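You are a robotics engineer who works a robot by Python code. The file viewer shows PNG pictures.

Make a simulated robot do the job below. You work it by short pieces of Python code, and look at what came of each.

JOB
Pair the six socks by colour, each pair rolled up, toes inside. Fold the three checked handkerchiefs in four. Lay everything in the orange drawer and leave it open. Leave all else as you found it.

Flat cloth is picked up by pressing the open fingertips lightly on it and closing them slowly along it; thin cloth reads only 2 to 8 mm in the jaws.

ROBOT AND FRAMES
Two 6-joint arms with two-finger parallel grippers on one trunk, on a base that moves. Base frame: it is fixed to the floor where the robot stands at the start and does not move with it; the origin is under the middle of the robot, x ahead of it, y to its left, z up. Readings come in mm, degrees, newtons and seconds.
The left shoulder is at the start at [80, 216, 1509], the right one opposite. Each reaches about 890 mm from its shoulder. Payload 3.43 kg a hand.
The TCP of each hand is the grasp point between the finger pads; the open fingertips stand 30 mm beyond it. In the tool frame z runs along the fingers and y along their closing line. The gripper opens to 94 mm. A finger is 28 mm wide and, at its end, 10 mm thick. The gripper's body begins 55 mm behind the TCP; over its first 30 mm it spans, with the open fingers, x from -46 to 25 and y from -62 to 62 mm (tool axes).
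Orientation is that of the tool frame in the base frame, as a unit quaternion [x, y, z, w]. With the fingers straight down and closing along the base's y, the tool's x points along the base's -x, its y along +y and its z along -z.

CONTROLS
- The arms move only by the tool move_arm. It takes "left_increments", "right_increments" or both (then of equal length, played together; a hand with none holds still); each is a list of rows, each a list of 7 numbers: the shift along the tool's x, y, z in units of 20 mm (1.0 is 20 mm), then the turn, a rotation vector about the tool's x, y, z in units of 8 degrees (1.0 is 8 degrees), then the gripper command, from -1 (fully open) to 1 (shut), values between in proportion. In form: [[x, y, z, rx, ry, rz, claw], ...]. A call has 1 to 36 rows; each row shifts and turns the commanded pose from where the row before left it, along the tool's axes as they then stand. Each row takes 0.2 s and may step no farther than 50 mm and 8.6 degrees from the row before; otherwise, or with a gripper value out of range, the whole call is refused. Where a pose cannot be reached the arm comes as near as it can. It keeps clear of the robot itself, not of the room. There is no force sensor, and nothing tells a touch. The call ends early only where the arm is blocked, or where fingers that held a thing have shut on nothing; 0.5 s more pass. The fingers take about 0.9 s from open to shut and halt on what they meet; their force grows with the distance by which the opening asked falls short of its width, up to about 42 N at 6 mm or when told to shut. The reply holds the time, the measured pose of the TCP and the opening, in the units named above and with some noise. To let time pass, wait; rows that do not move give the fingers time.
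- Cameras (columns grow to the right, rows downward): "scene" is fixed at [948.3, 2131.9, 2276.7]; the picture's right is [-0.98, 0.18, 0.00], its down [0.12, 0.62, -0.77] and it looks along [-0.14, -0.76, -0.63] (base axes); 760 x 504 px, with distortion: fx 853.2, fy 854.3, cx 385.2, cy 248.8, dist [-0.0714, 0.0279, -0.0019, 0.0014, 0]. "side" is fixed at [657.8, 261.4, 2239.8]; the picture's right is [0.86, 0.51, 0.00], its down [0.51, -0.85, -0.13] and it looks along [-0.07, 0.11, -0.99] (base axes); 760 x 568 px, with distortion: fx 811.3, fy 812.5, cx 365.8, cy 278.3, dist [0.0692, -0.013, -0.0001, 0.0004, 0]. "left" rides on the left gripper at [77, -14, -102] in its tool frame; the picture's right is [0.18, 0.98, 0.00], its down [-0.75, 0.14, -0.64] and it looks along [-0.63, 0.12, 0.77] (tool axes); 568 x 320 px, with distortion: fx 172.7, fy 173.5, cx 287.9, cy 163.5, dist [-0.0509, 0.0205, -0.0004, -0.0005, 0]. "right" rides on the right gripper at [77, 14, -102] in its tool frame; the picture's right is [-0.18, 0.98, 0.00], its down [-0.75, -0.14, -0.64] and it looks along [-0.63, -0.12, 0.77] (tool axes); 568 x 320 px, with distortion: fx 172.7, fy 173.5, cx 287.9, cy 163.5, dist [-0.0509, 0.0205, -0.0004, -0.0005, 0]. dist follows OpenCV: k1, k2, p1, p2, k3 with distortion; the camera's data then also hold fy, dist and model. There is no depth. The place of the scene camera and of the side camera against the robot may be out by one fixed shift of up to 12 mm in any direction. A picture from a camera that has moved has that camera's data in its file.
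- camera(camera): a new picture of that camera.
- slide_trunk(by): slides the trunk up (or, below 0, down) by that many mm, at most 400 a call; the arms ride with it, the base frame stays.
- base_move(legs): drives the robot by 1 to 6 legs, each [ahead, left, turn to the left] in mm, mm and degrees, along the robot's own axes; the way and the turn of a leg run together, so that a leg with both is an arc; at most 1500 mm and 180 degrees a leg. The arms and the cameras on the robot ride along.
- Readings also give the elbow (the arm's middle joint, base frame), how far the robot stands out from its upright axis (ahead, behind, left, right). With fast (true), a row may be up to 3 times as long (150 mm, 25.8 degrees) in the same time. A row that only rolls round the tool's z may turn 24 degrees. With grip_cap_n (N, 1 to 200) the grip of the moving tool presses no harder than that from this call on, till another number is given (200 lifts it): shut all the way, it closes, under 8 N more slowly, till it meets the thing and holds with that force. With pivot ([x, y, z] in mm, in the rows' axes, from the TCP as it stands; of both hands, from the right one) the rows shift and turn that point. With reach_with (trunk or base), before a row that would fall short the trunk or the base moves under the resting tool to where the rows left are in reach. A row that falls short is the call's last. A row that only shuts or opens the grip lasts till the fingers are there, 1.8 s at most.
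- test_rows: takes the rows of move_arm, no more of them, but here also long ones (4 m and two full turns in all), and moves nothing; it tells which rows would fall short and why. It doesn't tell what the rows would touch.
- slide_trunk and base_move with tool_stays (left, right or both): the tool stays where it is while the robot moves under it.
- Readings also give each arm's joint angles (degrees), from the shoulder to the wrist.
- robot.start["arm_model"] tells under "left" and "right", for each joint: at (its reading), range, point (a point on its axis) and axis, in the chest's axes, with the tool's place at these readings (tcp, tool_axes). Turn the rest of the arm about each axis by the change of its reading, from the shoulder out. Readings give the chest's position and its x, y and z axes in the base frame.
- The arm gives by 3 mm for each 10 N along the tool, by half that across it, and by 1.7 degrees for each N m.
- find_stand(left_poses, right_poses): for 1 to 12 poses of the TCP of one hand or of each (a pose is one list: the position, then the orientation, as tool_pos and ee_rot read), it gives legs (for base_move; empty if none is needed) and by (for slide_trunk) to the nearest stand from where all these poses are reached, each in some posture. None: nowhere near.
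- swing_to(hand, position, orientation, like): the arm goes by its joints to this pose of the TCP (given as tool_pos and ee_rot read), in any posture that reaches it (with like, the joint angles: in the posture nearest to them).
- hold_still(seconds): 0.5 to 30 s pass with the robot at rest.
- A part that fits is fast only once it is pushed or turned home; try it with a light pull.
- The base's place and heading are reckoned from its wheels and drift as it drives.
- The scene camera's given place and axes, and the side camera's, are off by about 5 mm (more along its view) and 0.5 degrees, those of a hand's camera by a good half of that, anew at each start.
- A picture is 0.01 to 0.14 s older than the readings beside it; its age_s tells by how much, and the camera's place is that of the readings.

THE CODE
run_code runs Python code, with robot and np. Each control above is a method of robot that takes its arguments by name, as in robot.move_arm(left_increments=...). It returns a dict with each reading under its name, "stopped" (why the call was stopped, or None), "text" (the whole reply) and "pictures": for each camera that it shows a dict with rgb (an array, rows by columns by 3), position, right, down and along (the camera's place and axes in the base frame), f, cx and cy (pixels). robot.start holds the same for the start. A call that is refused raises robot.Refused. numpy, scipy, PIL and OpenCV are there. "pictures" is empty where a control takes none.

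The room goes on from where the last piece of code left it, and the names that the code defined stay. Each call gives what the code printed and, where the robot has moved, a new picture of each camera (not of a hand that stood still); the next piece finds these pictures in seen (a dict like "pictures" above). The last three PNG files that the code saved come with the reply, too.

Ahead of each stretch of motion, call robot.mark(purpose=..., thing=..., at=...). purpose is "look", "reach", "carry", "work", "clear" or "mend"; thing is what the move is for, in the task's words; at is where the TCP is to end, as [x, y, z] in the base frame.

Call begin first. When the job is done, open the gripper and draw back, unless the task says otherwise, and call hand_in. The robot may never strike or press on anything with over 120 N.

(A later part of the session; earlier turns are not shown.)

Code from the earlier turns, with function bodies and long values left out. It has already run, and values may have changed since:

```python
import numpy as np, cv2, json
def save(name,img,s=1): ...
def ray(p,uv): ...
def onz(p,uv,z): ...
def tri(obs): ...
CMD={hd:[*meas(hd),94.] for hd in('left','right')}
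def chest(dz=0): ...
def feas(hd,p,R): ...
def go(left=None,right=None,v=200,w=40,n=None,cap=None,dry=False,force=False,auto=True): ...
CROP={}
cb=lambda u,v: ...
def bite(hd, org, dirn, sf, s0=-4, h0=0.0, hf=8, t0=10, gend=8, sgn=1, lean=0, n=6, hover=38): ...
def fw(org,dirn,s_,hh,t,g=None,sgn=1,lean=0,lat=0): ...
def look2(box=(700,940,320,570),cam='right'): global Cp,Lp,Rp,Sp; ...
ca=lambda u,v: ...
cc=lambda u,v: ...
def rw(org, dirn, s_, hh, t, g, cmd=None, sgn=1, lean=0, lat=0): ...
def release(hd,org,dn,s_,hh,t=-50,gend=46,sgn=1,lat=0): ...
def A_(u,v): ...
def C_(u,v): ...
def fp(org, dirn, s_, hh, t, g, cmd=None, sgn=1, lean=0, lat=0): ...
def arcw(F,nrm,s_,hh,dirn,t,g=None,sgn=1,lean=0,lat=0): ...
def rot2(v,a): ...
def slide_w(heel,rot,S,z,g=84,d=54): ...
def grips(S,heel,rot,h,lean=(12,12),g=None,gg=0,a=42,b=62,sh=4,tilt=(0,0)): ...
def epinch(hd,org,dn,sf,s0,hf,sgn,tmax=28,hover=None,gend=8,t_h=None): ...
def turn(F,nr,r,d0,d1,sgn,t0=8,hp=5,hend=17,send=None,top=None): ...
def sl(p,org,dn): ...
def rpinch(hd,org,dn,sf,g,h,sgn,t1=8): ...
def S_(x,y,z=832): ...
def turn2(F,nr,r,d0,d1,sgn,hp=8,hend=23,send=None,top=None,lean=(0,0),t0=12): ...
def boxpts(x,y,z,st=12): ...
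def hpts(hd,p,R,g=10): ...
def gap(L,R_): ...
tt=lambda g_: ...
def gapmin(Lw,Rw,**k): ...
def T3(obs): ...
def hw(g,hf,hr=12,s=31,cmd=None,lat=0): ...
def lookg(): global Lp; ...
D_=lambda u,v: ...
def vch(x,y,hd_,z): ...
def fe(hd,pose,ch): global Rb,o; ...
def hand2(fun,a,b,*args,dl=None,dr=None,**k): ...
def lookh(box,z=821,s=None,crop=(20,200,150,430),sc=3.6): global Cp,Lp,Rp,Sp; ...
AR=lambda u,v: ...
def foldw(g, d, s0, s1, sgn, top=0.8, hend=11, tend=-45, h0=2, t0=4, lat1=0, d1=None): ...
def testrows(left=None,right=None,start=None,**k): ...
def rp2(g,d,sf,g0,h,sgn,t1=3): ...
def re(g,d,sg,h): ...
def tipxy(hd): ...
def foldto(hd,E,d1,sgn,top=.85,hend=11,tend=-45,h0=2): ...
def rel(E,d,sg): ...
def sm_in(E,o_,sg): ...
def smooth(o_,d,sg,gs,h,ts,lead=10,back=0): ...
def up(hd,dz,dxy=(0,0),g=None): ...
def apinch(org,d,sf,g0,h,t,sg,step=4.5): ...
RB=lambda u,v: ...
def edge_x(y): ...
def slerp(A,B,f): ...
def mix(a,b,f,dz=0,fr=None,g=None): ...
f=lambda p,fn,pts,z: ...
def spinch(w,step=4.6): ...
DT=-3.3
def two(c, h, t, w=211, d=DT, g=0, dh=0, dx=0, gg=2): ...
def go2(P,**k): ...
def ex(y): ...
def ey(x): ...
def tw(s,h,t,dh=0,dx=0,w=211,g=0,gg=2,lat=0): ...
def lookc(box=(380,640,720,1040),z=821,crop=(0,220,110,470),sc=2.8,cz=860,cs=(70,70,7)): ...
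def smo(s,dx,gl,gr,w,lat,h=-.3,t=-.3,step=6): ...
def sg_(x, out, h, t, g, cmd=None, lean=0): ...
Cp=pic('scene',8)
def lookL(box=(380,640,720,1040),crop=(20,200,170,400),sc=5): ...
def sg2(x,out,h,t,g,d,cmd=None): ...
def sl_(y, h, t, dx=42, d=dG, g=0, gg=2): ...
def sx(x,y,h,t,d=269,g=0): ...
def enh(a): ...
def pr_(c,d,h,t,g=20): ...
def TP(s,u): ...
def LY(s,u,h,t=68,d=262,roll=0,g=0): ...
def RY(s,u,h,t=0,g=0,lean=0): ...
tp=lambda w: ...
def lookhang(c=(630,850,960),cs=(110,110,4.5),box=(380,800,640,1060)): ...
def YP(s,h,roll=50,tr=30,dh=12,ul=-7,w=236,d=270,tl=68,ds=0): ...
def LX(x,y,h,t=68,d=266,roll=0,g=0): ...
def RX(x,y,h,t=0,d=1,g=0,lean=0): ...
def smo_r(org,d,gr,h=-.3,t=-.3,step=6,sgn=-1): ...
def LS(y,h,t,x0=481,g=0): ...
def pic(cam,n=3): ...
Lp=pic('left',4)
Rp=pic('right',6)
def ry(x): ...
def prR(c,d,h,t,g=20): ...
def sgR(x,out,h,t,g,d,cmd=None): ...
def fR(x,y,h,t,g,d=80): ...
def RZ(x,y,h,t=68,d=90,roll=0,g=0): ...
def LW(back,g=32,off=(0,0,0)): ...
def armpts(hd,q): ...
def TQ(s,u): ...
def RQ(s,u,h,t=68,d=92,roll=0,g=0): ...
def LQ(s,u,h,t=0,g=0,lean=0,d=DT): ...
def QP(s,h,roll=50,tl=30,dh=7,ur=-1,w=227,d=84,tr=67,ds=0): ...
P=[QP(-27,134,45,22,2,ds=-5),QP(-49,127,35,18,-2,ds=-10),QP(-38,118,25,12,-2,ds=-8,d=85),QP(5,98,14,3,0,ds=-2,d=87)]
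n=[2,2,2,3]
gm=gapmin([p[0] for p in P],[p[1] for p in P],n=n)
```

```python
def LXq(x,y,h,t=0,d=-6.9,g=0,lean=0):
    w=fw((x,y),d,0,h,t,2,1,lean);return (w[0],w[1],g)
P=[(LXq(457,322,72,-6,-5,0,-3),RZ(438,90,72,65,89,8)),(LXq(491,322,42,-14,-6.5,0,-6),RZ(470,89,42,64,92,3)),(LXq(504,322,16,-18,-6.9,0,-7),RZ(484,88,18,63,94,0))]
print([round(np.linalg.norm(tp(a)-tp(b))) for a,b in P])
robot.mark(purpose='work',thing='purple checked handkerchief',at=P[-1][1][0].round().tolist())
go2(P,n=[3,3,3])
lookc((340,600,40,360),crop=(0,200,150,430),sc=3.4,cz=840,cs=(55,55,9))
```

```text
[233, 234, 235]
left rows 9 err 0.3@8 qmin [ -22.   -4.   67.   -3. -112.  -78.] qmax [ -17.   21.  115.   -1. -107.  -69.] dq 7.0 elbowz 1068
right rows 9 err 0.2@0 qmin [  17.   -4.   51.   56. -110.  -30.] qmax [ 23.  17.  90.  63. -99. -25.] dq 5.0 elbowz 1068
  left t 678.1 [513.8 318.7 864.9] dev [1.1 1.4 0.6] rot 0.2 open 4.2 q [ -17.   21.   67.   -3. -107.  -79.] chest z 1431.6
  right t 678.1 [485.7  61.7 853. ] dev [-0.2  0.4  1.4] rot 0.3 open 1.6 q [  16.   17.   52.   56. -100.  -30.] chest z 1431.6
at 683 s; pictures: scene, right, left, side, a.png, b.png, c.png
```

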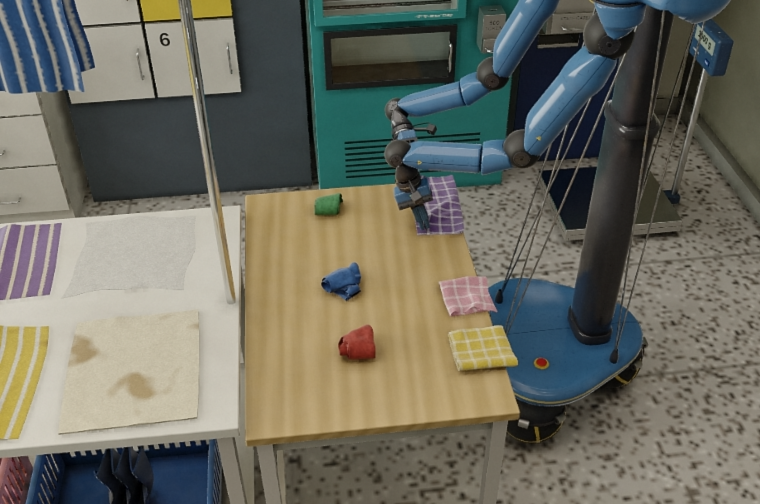

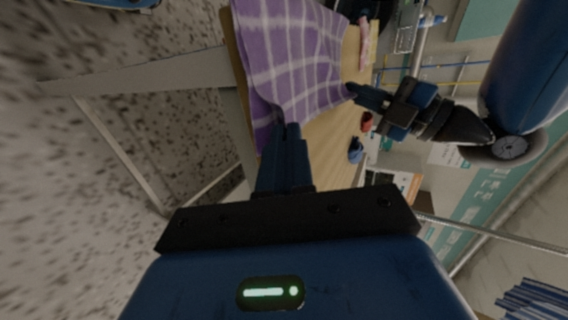

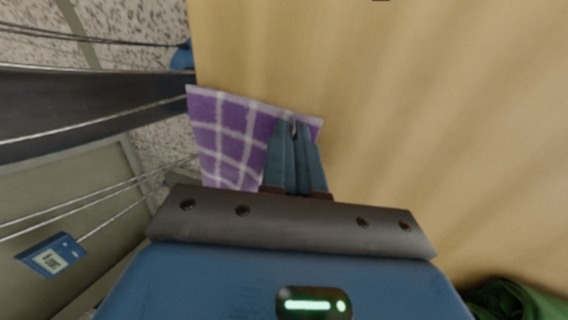

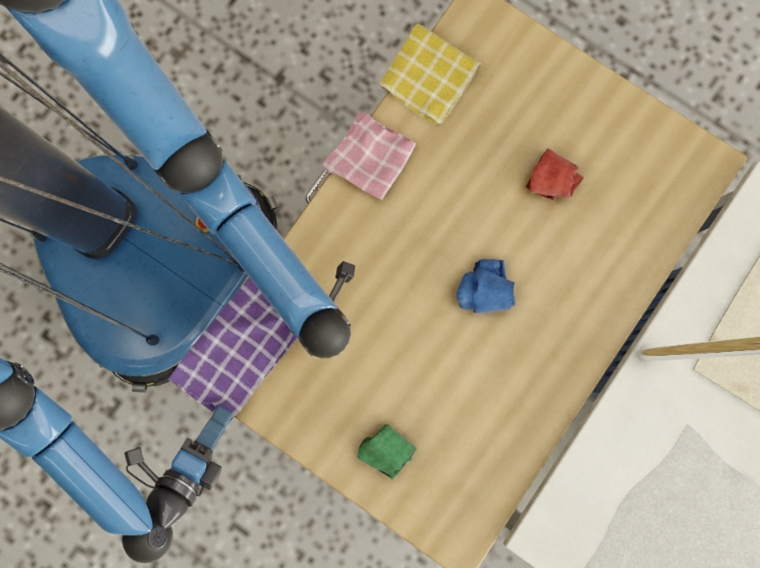

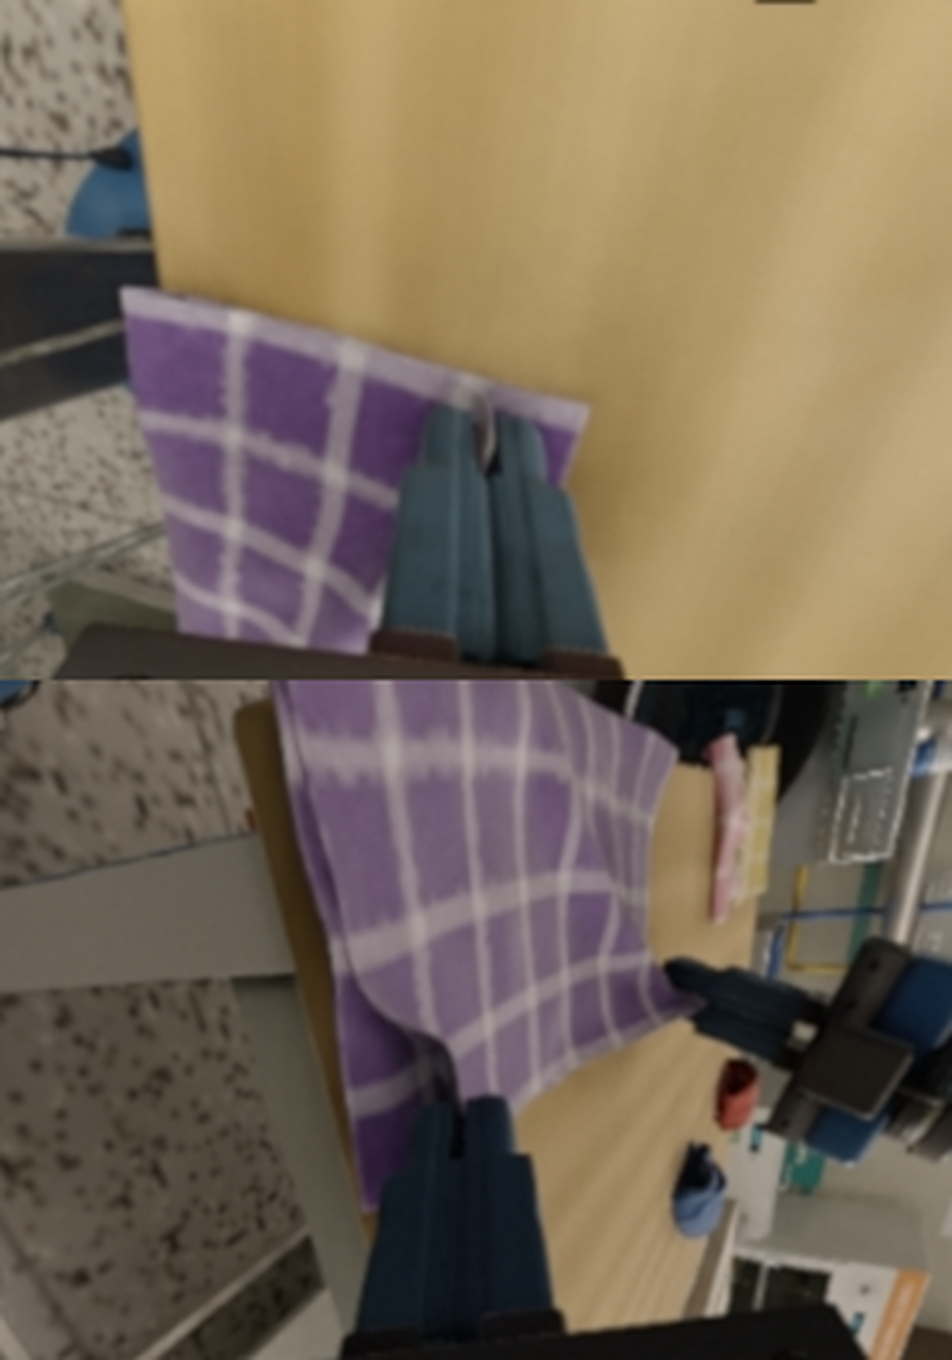

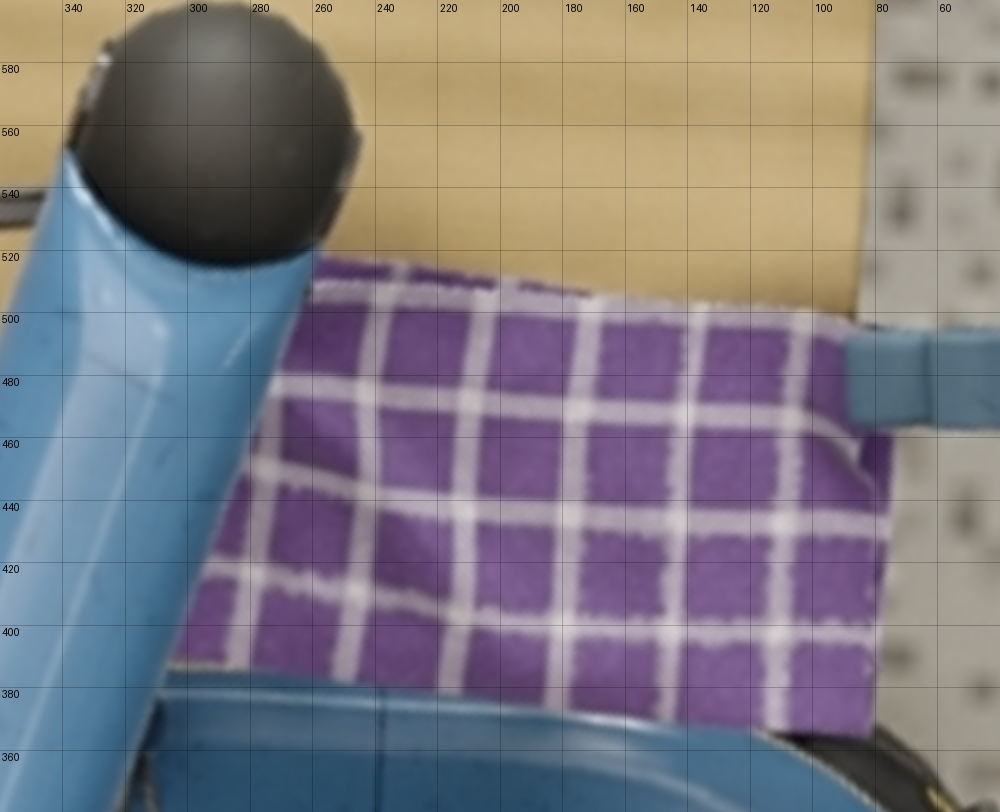

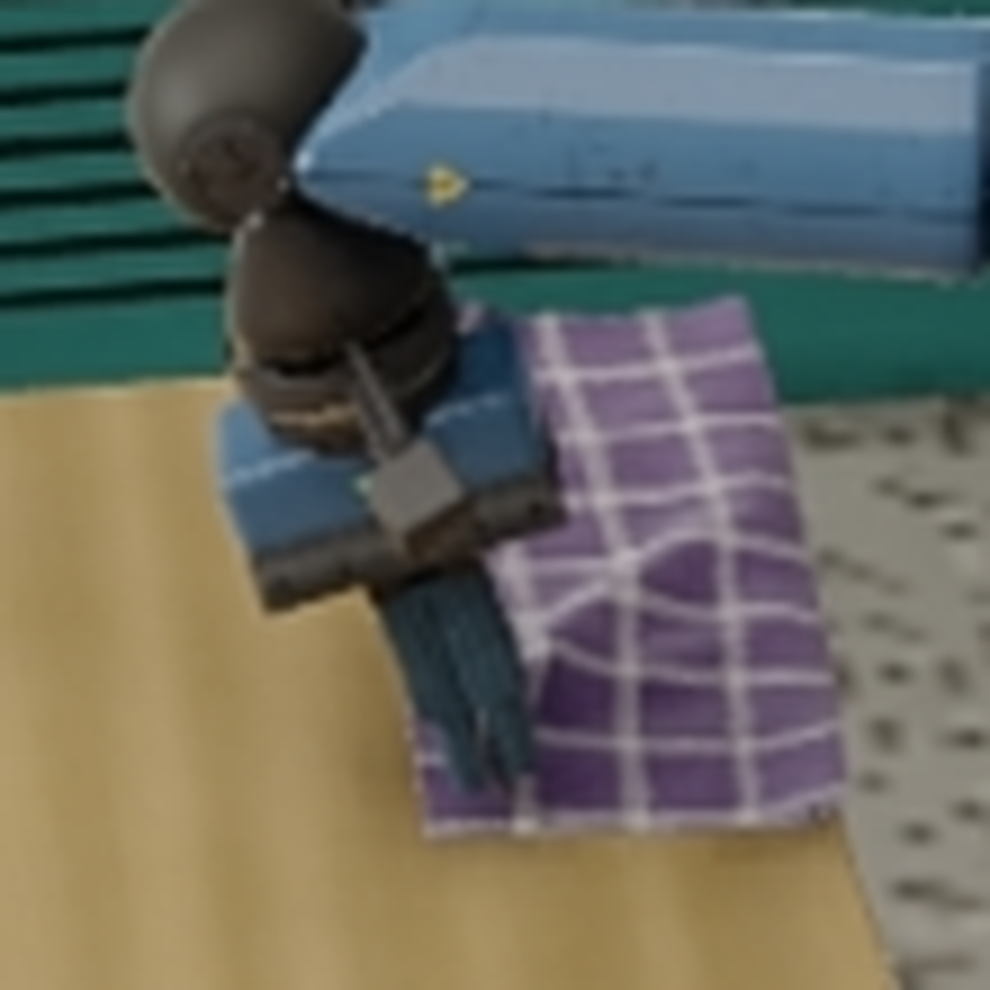

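```python
w=LXq(505,322,11,-18,-6.9,0,-6)
L=[w,(w[0],w[1],13),LXq(506,322,16,-13,-6.9,34,-4),LXq(505,321,24,-6,-6.9,44,-2)]
robot.mark(purpose='work',thing='purple checked handkerchief',at=L[-1][0].round().tolist())
go(left=L,n=[1,1,2,2])
lookc((340,600,40,360),crop=(0,200,150,430),sc=3.4,cz=840,cs=(55,55,9))
```

```text
left rows 6 err 0.1@0 qmin [ -17.   12.   66.   -2. -106.  -78.] qmax [ -16.   21.   83.   -1. -102.  -78.] dq 5.0 elbowz 1085
  left t 685.6 [508.5 321.3 874. ] dev [0.5 1.7 0.2] rot 0.2 open 44.1 q [ -16.   12.   83.   -1. -102.  -78.] chest z 1431.6
at 686 s; pictures: scene, left, side, a.png, b.png, c.png
```

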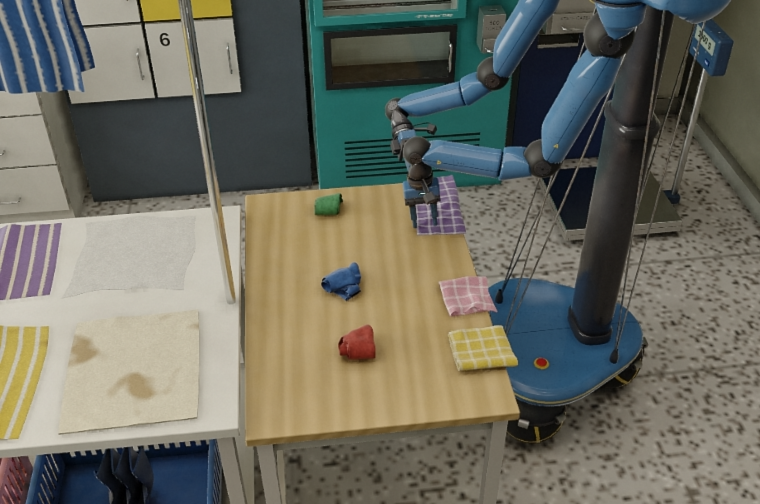

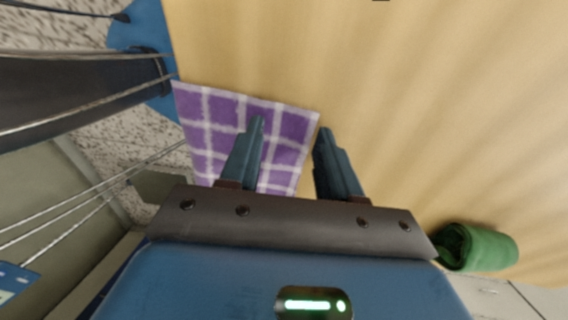

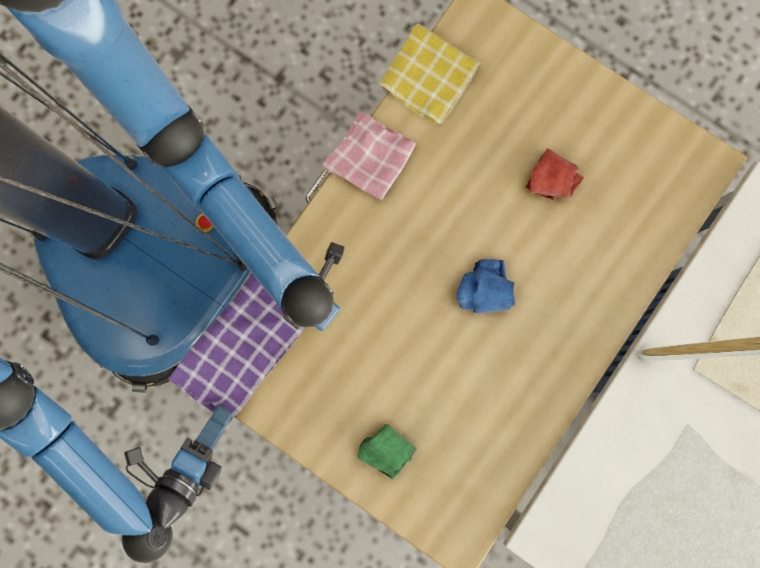

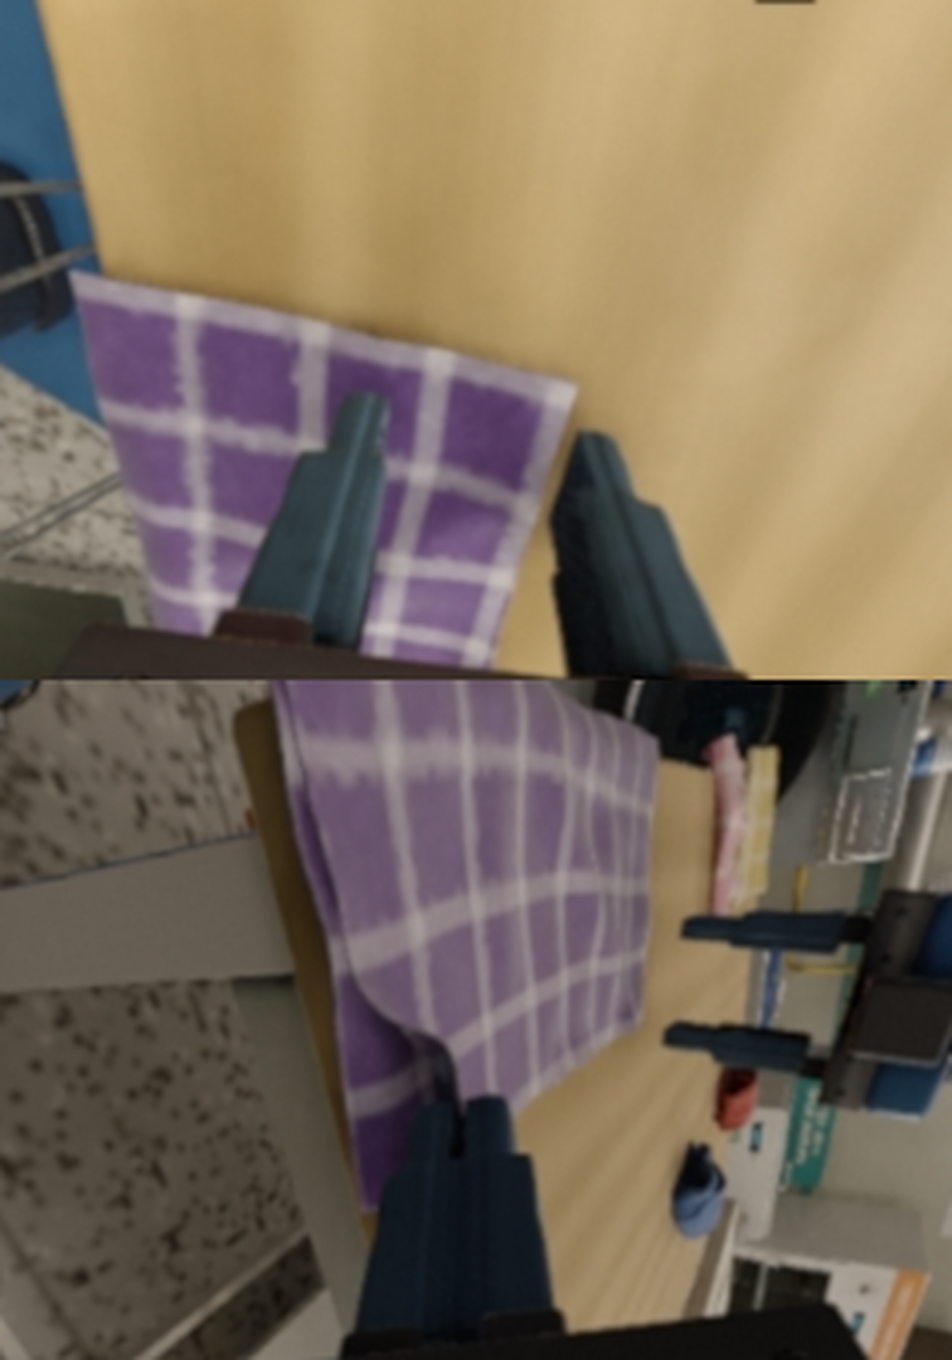

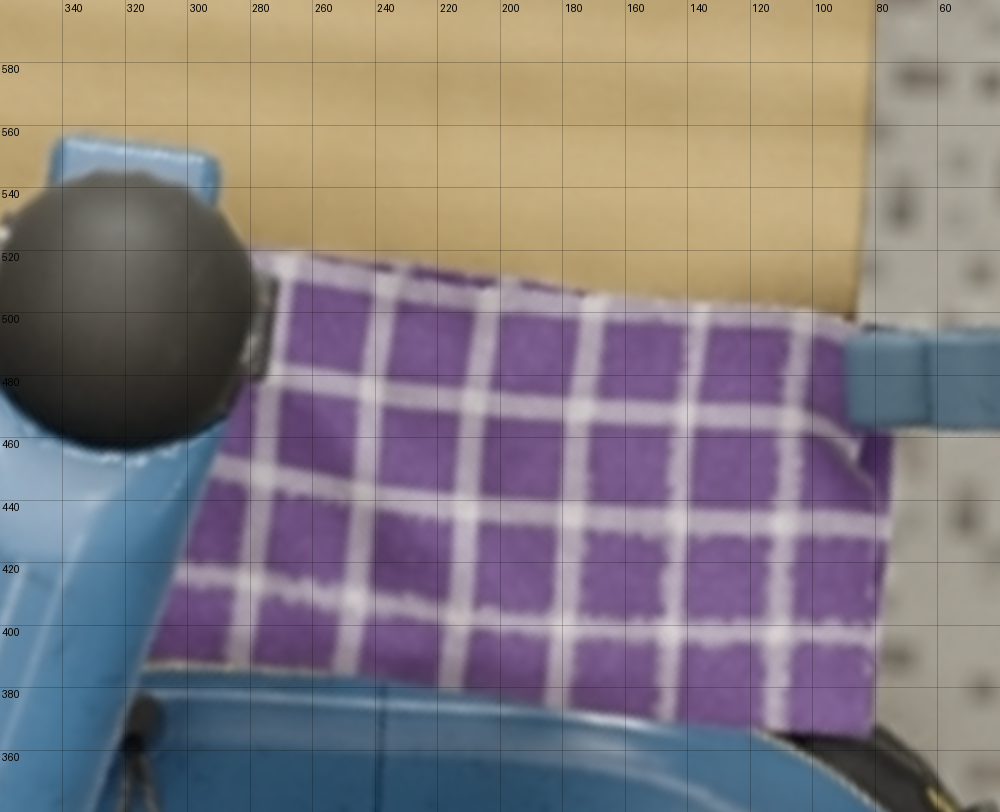

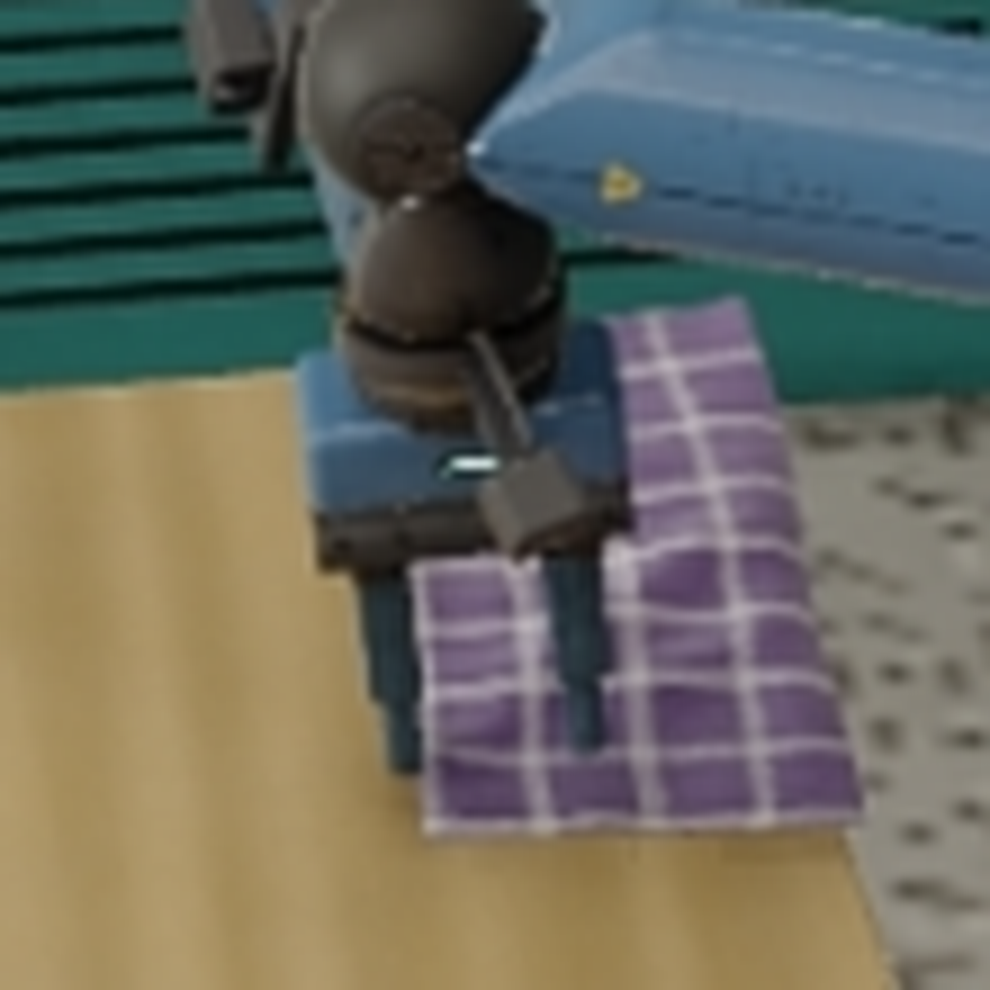

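```python
def Lpin(x,y,h,d,g=44):
    return fw((x,y),d,0,h,-.3,g,1)
L=[Lpin(488,322,9,-6.9),Lpin(486,322,-.3,-6.9),Lpin(472.5,315,-.3,-3.8)]
Rw=[RZ(484,88,15,64,94,0),RZ(484,88,14,64,94,0),RZ(484,81,13,64,96,0)]
robot.mark(purpose='work',thing='purple checked handkerchief',at=L[-1][0].round().tolist())
go(left=L,right=Rw,n=[2,2,3])
pr,Rr,_=CMD['right'];dR=DT+90
Rw=[(pr,Rr,14),RZ(485,51,15,66,93,0,16),sgR(452,44,8,70,40,dR),sgR(428,40,2,72,46,dR)]
robot.mark(purpose='reach',thing='purple checked handkerchief',at=Rw[-1][0].round().tolist())
go(right=Rw,n=[1,4,2,2])
lookc((340,600,40,360),crop=(0,200,150,430),sc=3.4,cz=840,cs=(55,55,9))
```

```text
left rows 7 err 0.1@5 qmin [-18.   4.  87.  -0. -99. -78.] qmax [-16.   9.  90.   0. -93. -73.] dq 4.0 elbowz 1072
right rows 7 err 0.1@0 qmin [  17.   17.   44.   55. -100.  -35.] qmax [ 17.  21.  50.  56. -99. -31.] dq 2.0 elbowz 1097
  left t 687.3 [474.5 316.4 852.3] dev [1.8 1.4 2.6] rot 0.5 open 44.2 q [-18.   3.  91.   0. -94. -73.] chest z 1431.6
  right t 687.3 [486.8  54.8 847.8] dev [-0.   0.6  1.6] rot 0.3 open 1.6 q [  17.   20.   45.   55. -100.  -34.] chest z 1431.6
right rows 9 err 0.2@3 qmin [  17.   12.   40.   55. -104.  -38.] qmax [  29.   23.   48.   60. -100.  -35.] dq 4.0 elbowz 1085
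  right t 690.4 [423.2  21.5 833.1] dev [-0.9  0.4  1.8] rot 0.1 open 45.8 q [  29.   11.   49.   60. -104.  -38.] chest z 1431.6
at 690 s; pictures: scene, right, left, side, a.png, b.png, c.png
```

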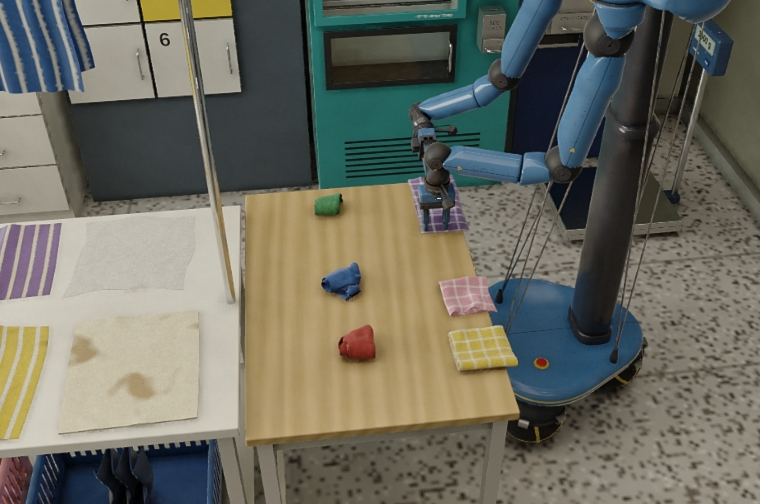

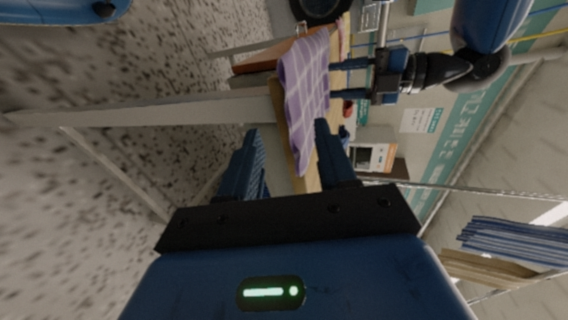

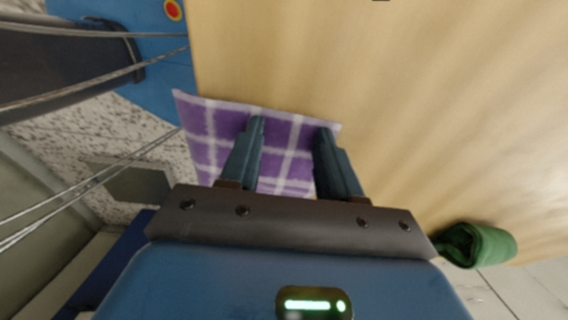

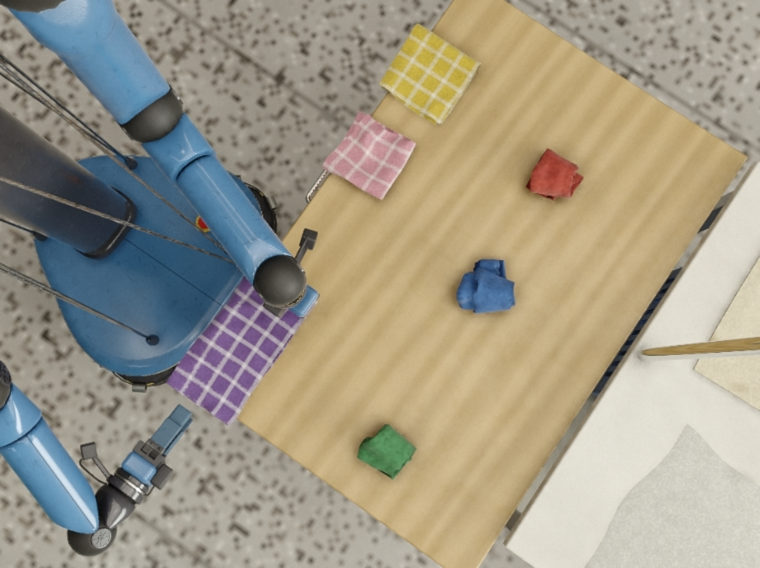

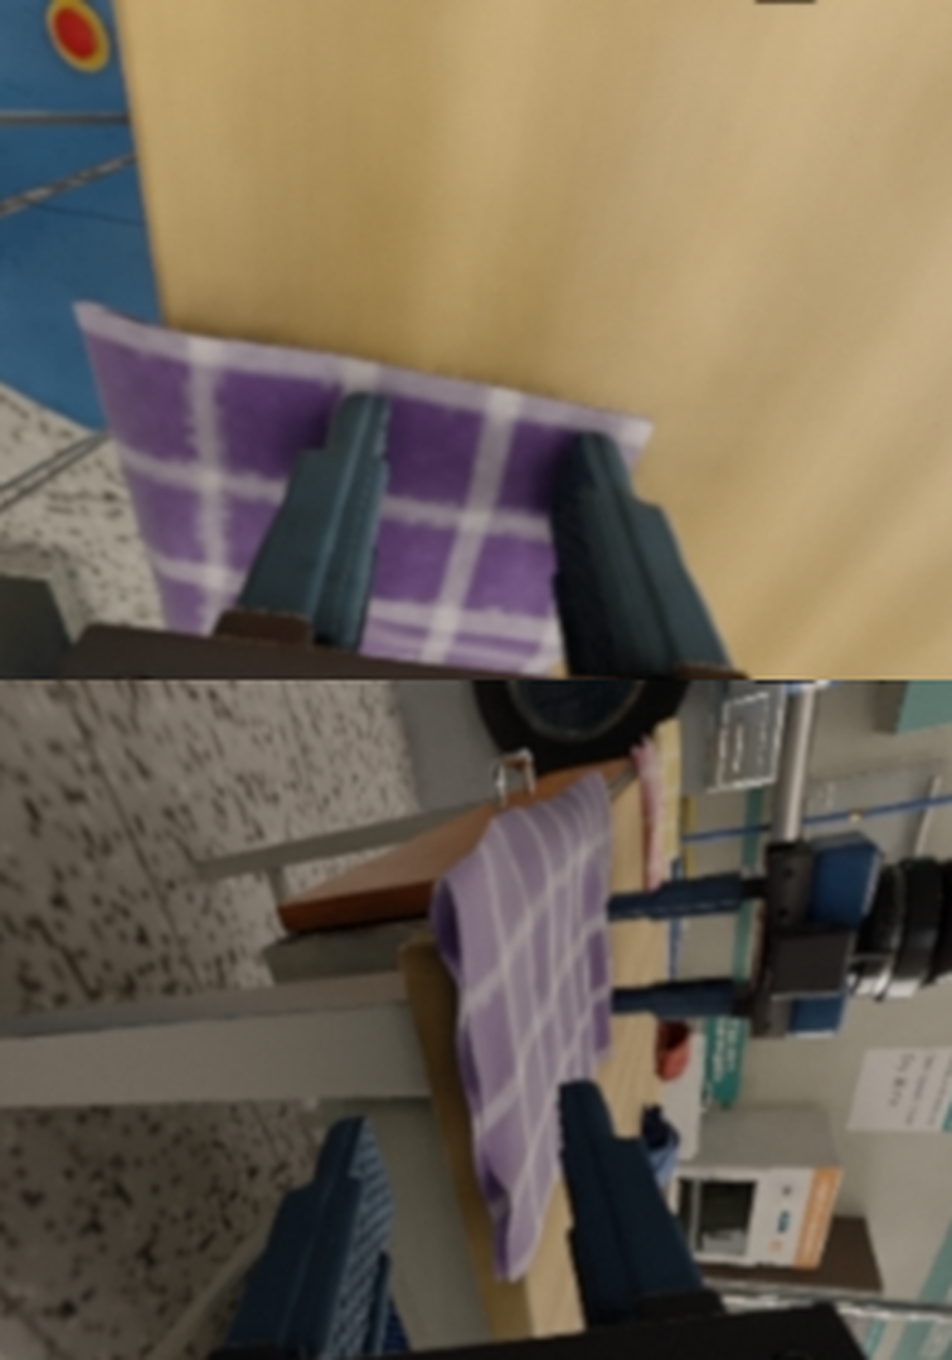

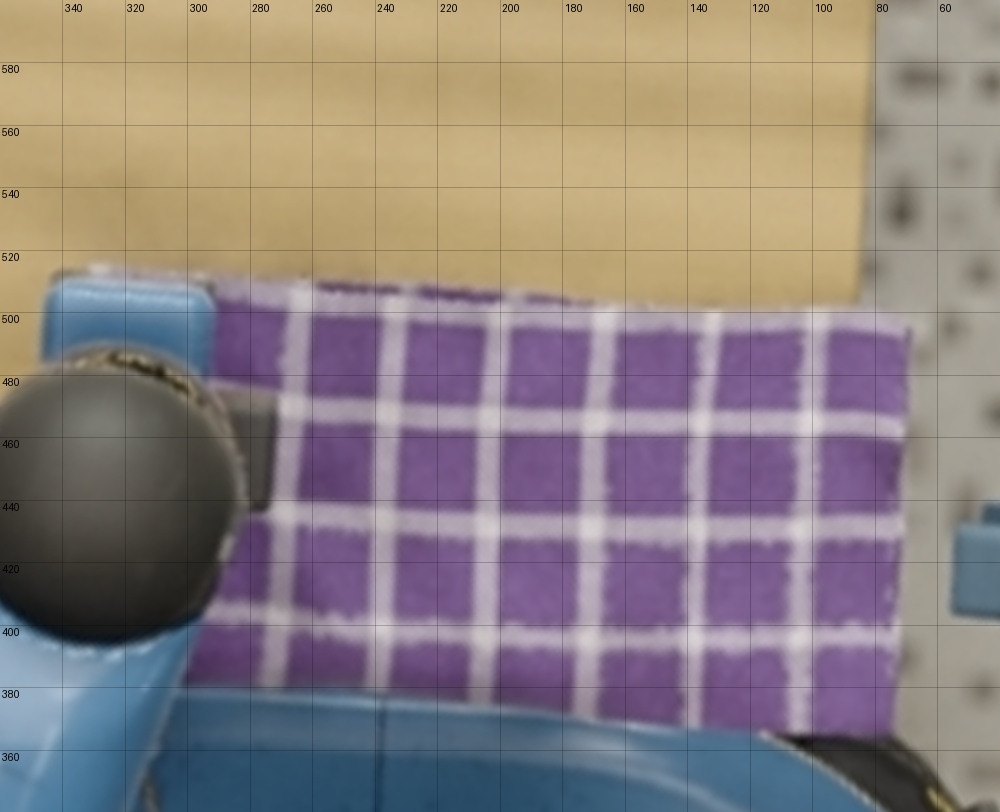

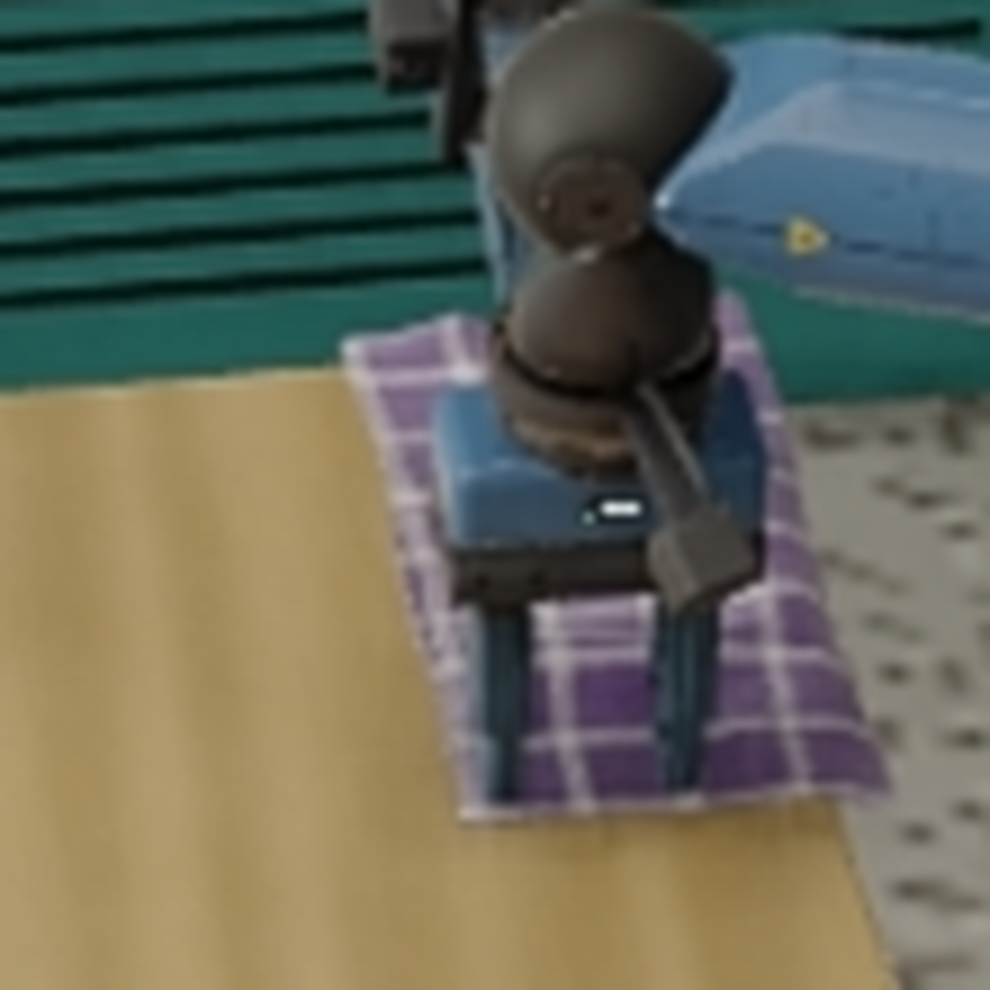

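```python
ri=sgR(431,3,4,72,46,dR)
robot.mark(purpose='reach',thing='purple checked handkerchief',at=ri[0].round().tolist())
go(right=[sgR(429.5,17,3,72,46,dR),ri],n=[2,2])
pr,Rr,_=CMD['right']
go(right=[(pr,Rr,20),(pr,Rr,0)],n=[1,1],auto=False)
def RS(y,h,t,g=0): return RZ(431+(y-86)*.068,y,h,t,dR,0,g)
o,Rb=chest()
for t in(-15,-22,-28):print(t,feas('right',*RS(319,10,t)[:2]),feas('right',*RS(298,46,t)[:2]))
lookc((340,600,40,360),crop=(0,200,150,430),sc=3.4,cz=840,cs=(55,55,9))
save('a.png',Rp['rgb'][10:190,190:400],5.2);CROP['a']=(190,10,5.2)
```

```text
right rows 4 err 0.2@2 qmin [  23.    9.   50.   60. -103.  -37.] qmax [  27.   11.   53.   63. -100.  -34.] dq 2.0 elbowz 1079
  right t 691.4 [428.7  58.7 834.7] dev [-0.5  0.8  1.4] rot 0.1 open 45.8 q [  23.    8.   54.   63. -100.  -34.] chest z 1431.6
right rows 2 err 0.0@0 qmin [  23.    9.   53.   63. -100.  -34.] qmax [  23.    9.   53.   63. -100.  -34.] dq 0.0 elbowz 1080
  right t 692.6 [428.9  58.3 835.3] dev [-0.3  0.4  2. ] rot 0.1 open 2.2 q [  23.    8.   54.   63. -100.  -34.] chest z 1431.6
-15 ([-49, 26, 59, -10, -96, 49], np.float64(0.0), 1121) ([-47, 22, 72, -10, -105, 46], np.float64(0.0), 1109)
-22 ([-51, 31, 49, -14, -97, 51], np.float64(0.2), 1140) ([-49, 26, 64, -15, -107, 47], np.float64(0.0), 1121)
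-28 ([-52, 37, 36, -17, -96, 54], np.float64(0.0), 1166) ([-51, 30, 56, -18, -107, 49], np.float64(0.1), 1135)
at 693 s; pictures: scene, right, side, b.png, c.png, a.png
```

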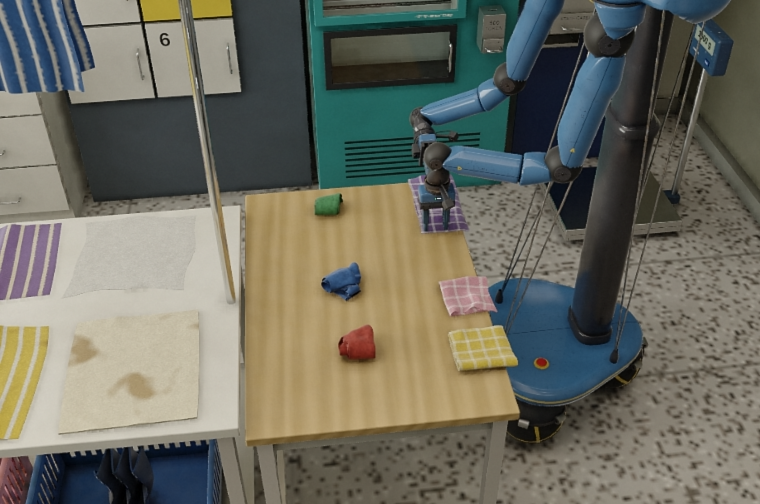

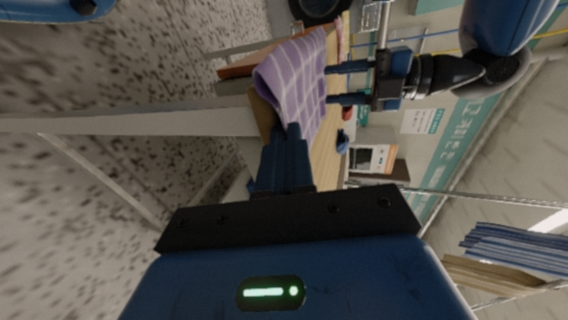

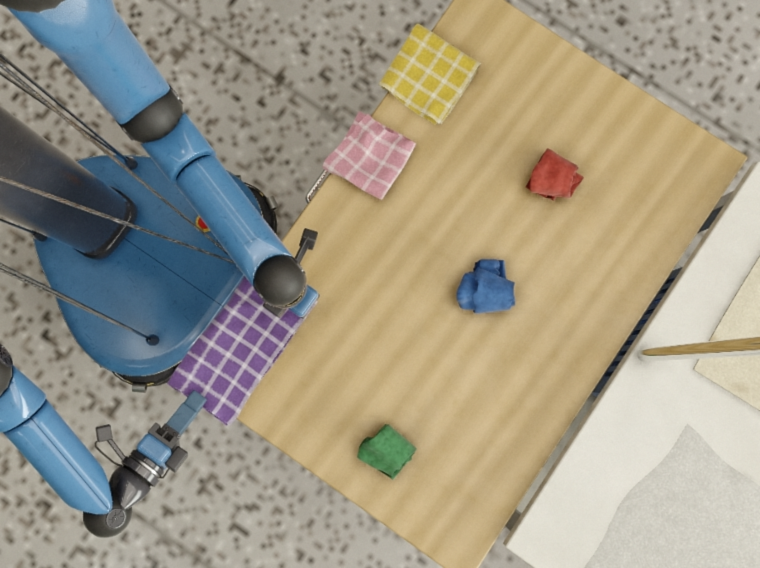

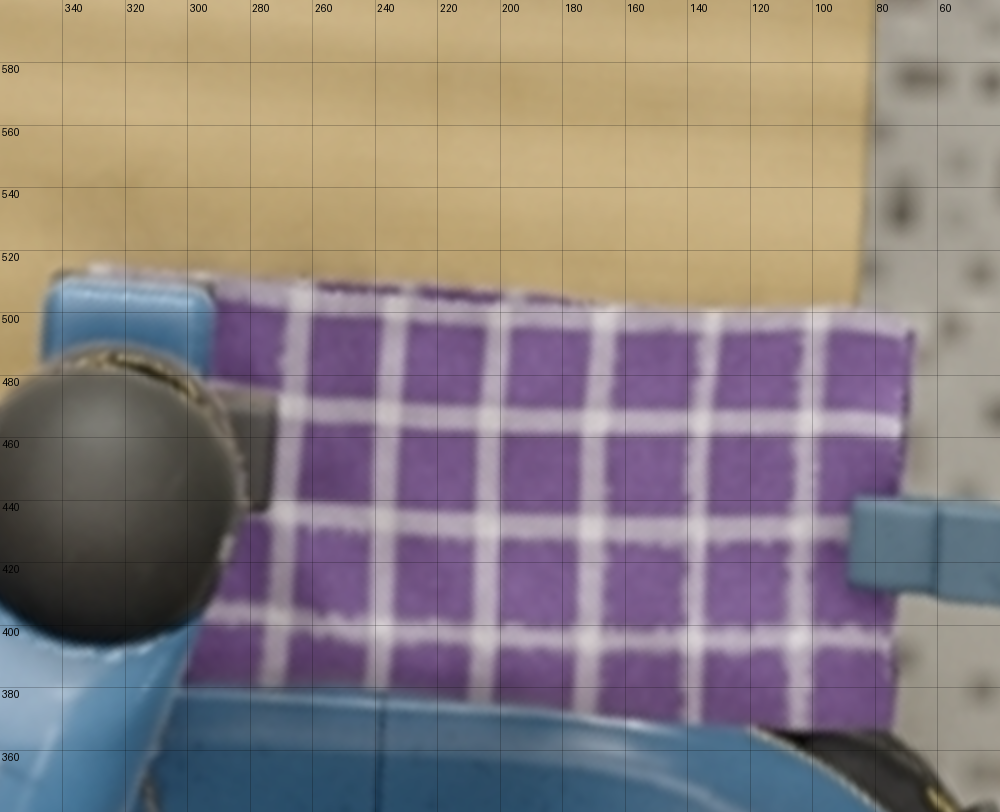

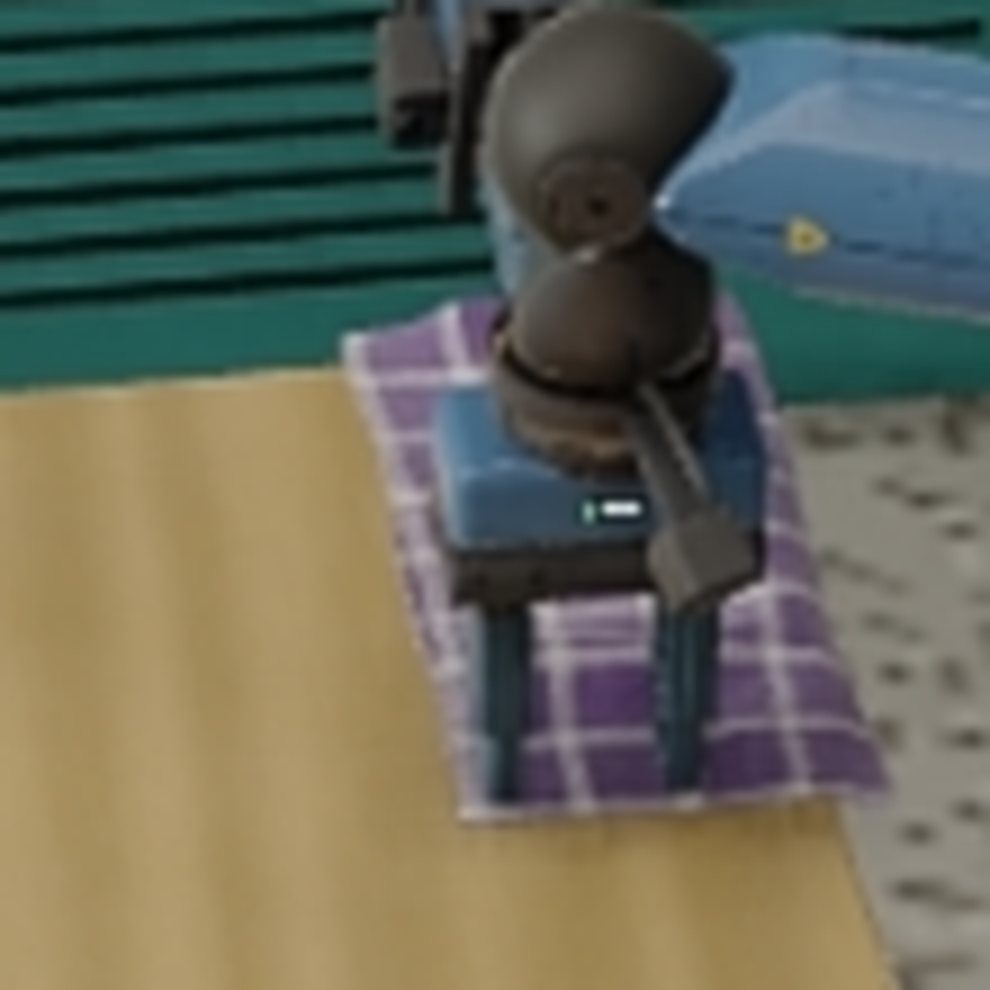

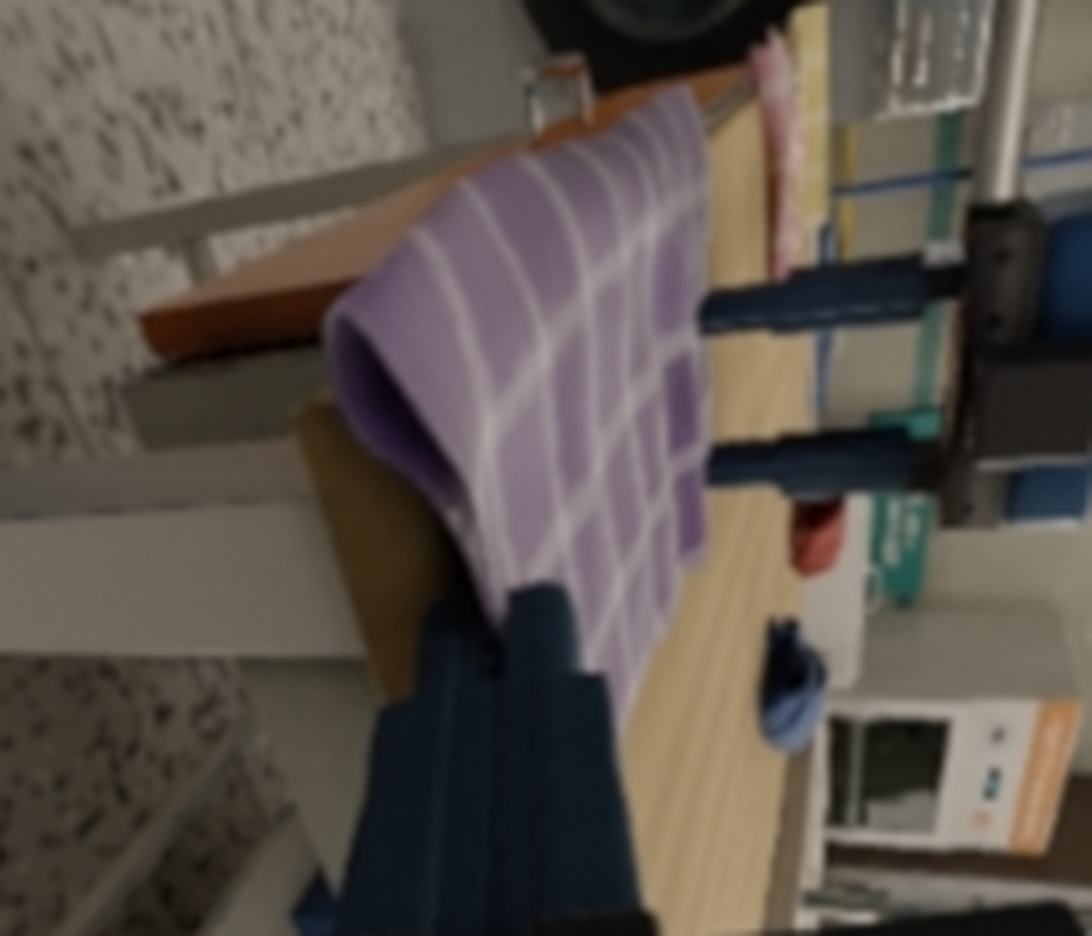

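```python
l0=tuple(CMD['left']);lp=fw((375,535),DT,0,75,42,40,1)
L=[up('left',16,(0,0),44),mix(l0,lp,.25,dz=40,fr=.2,g=44),mix(l0,lp,.55,dz=30,fr=.5,g=42),mix(l0,lp,.85,dz=10,fr=.8,g=40),lp,lp]
Rw=[RS(86,9,72),RS(94,30,66),RS(123,68,50),RS(166,90,28),RS(215,92,6),RS(264,72,-12)]
n=[2,2,3,3,3,3]
print(gapmin(L,Rw,n=n),gap(lp,RS(319,10,-24)),gap(lp,RS(325,25,-24)))
assert gapmin(L,Rw,n=n).min()>50
robot.mark(purpose='work',thing='purple checked handkerchief',at=Rw[-1][0].round().tolist())
go(left=L,right=Rw,n=n)
lookc((340,600,140,420),crop=(0,200,150,430),sc=3.4,cz=850,cs=(50,50,10))
```

```text
[195. 198. 219. 246. 258. 265. 271. 280. 284. 275. 263. 248. 228. 199. 169. 149.] 74.84503450090942 65.86499464838734
left rows 16 err 0.2@1 qmin [ -18.  -36.   91.   -2.  -97. -146.] qmax [ 47.   3. 126.  34. -62. -73.] dq 11.0 elbowz 1068
right rows 16 err 0.0@1 qmin [ -43.   -4.   53.   -9. -110.  -34.] qmax [ 23.  16. 109.  63. -98.  41.] dq 9.0 elbowz 1068
  left t 695.2 [384.4 484.8 917.2] dev [ 29.4 -51.4  -0.1] rot 13.1 open 41.1 q [  17.  -30.  126.    9.  -68. -109.] chest z 1431.6
  right t 695.2 [435.8 152.5 937.8] dev [  -7.7 -117.7   16.5] rot 40.3 open 2.2 q [  -9.   -3.  109.   28. -100.   16.] chest z 1431.6
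at 696 s; pictures: scene, right, left, side, a.png, b.png, c.png
```

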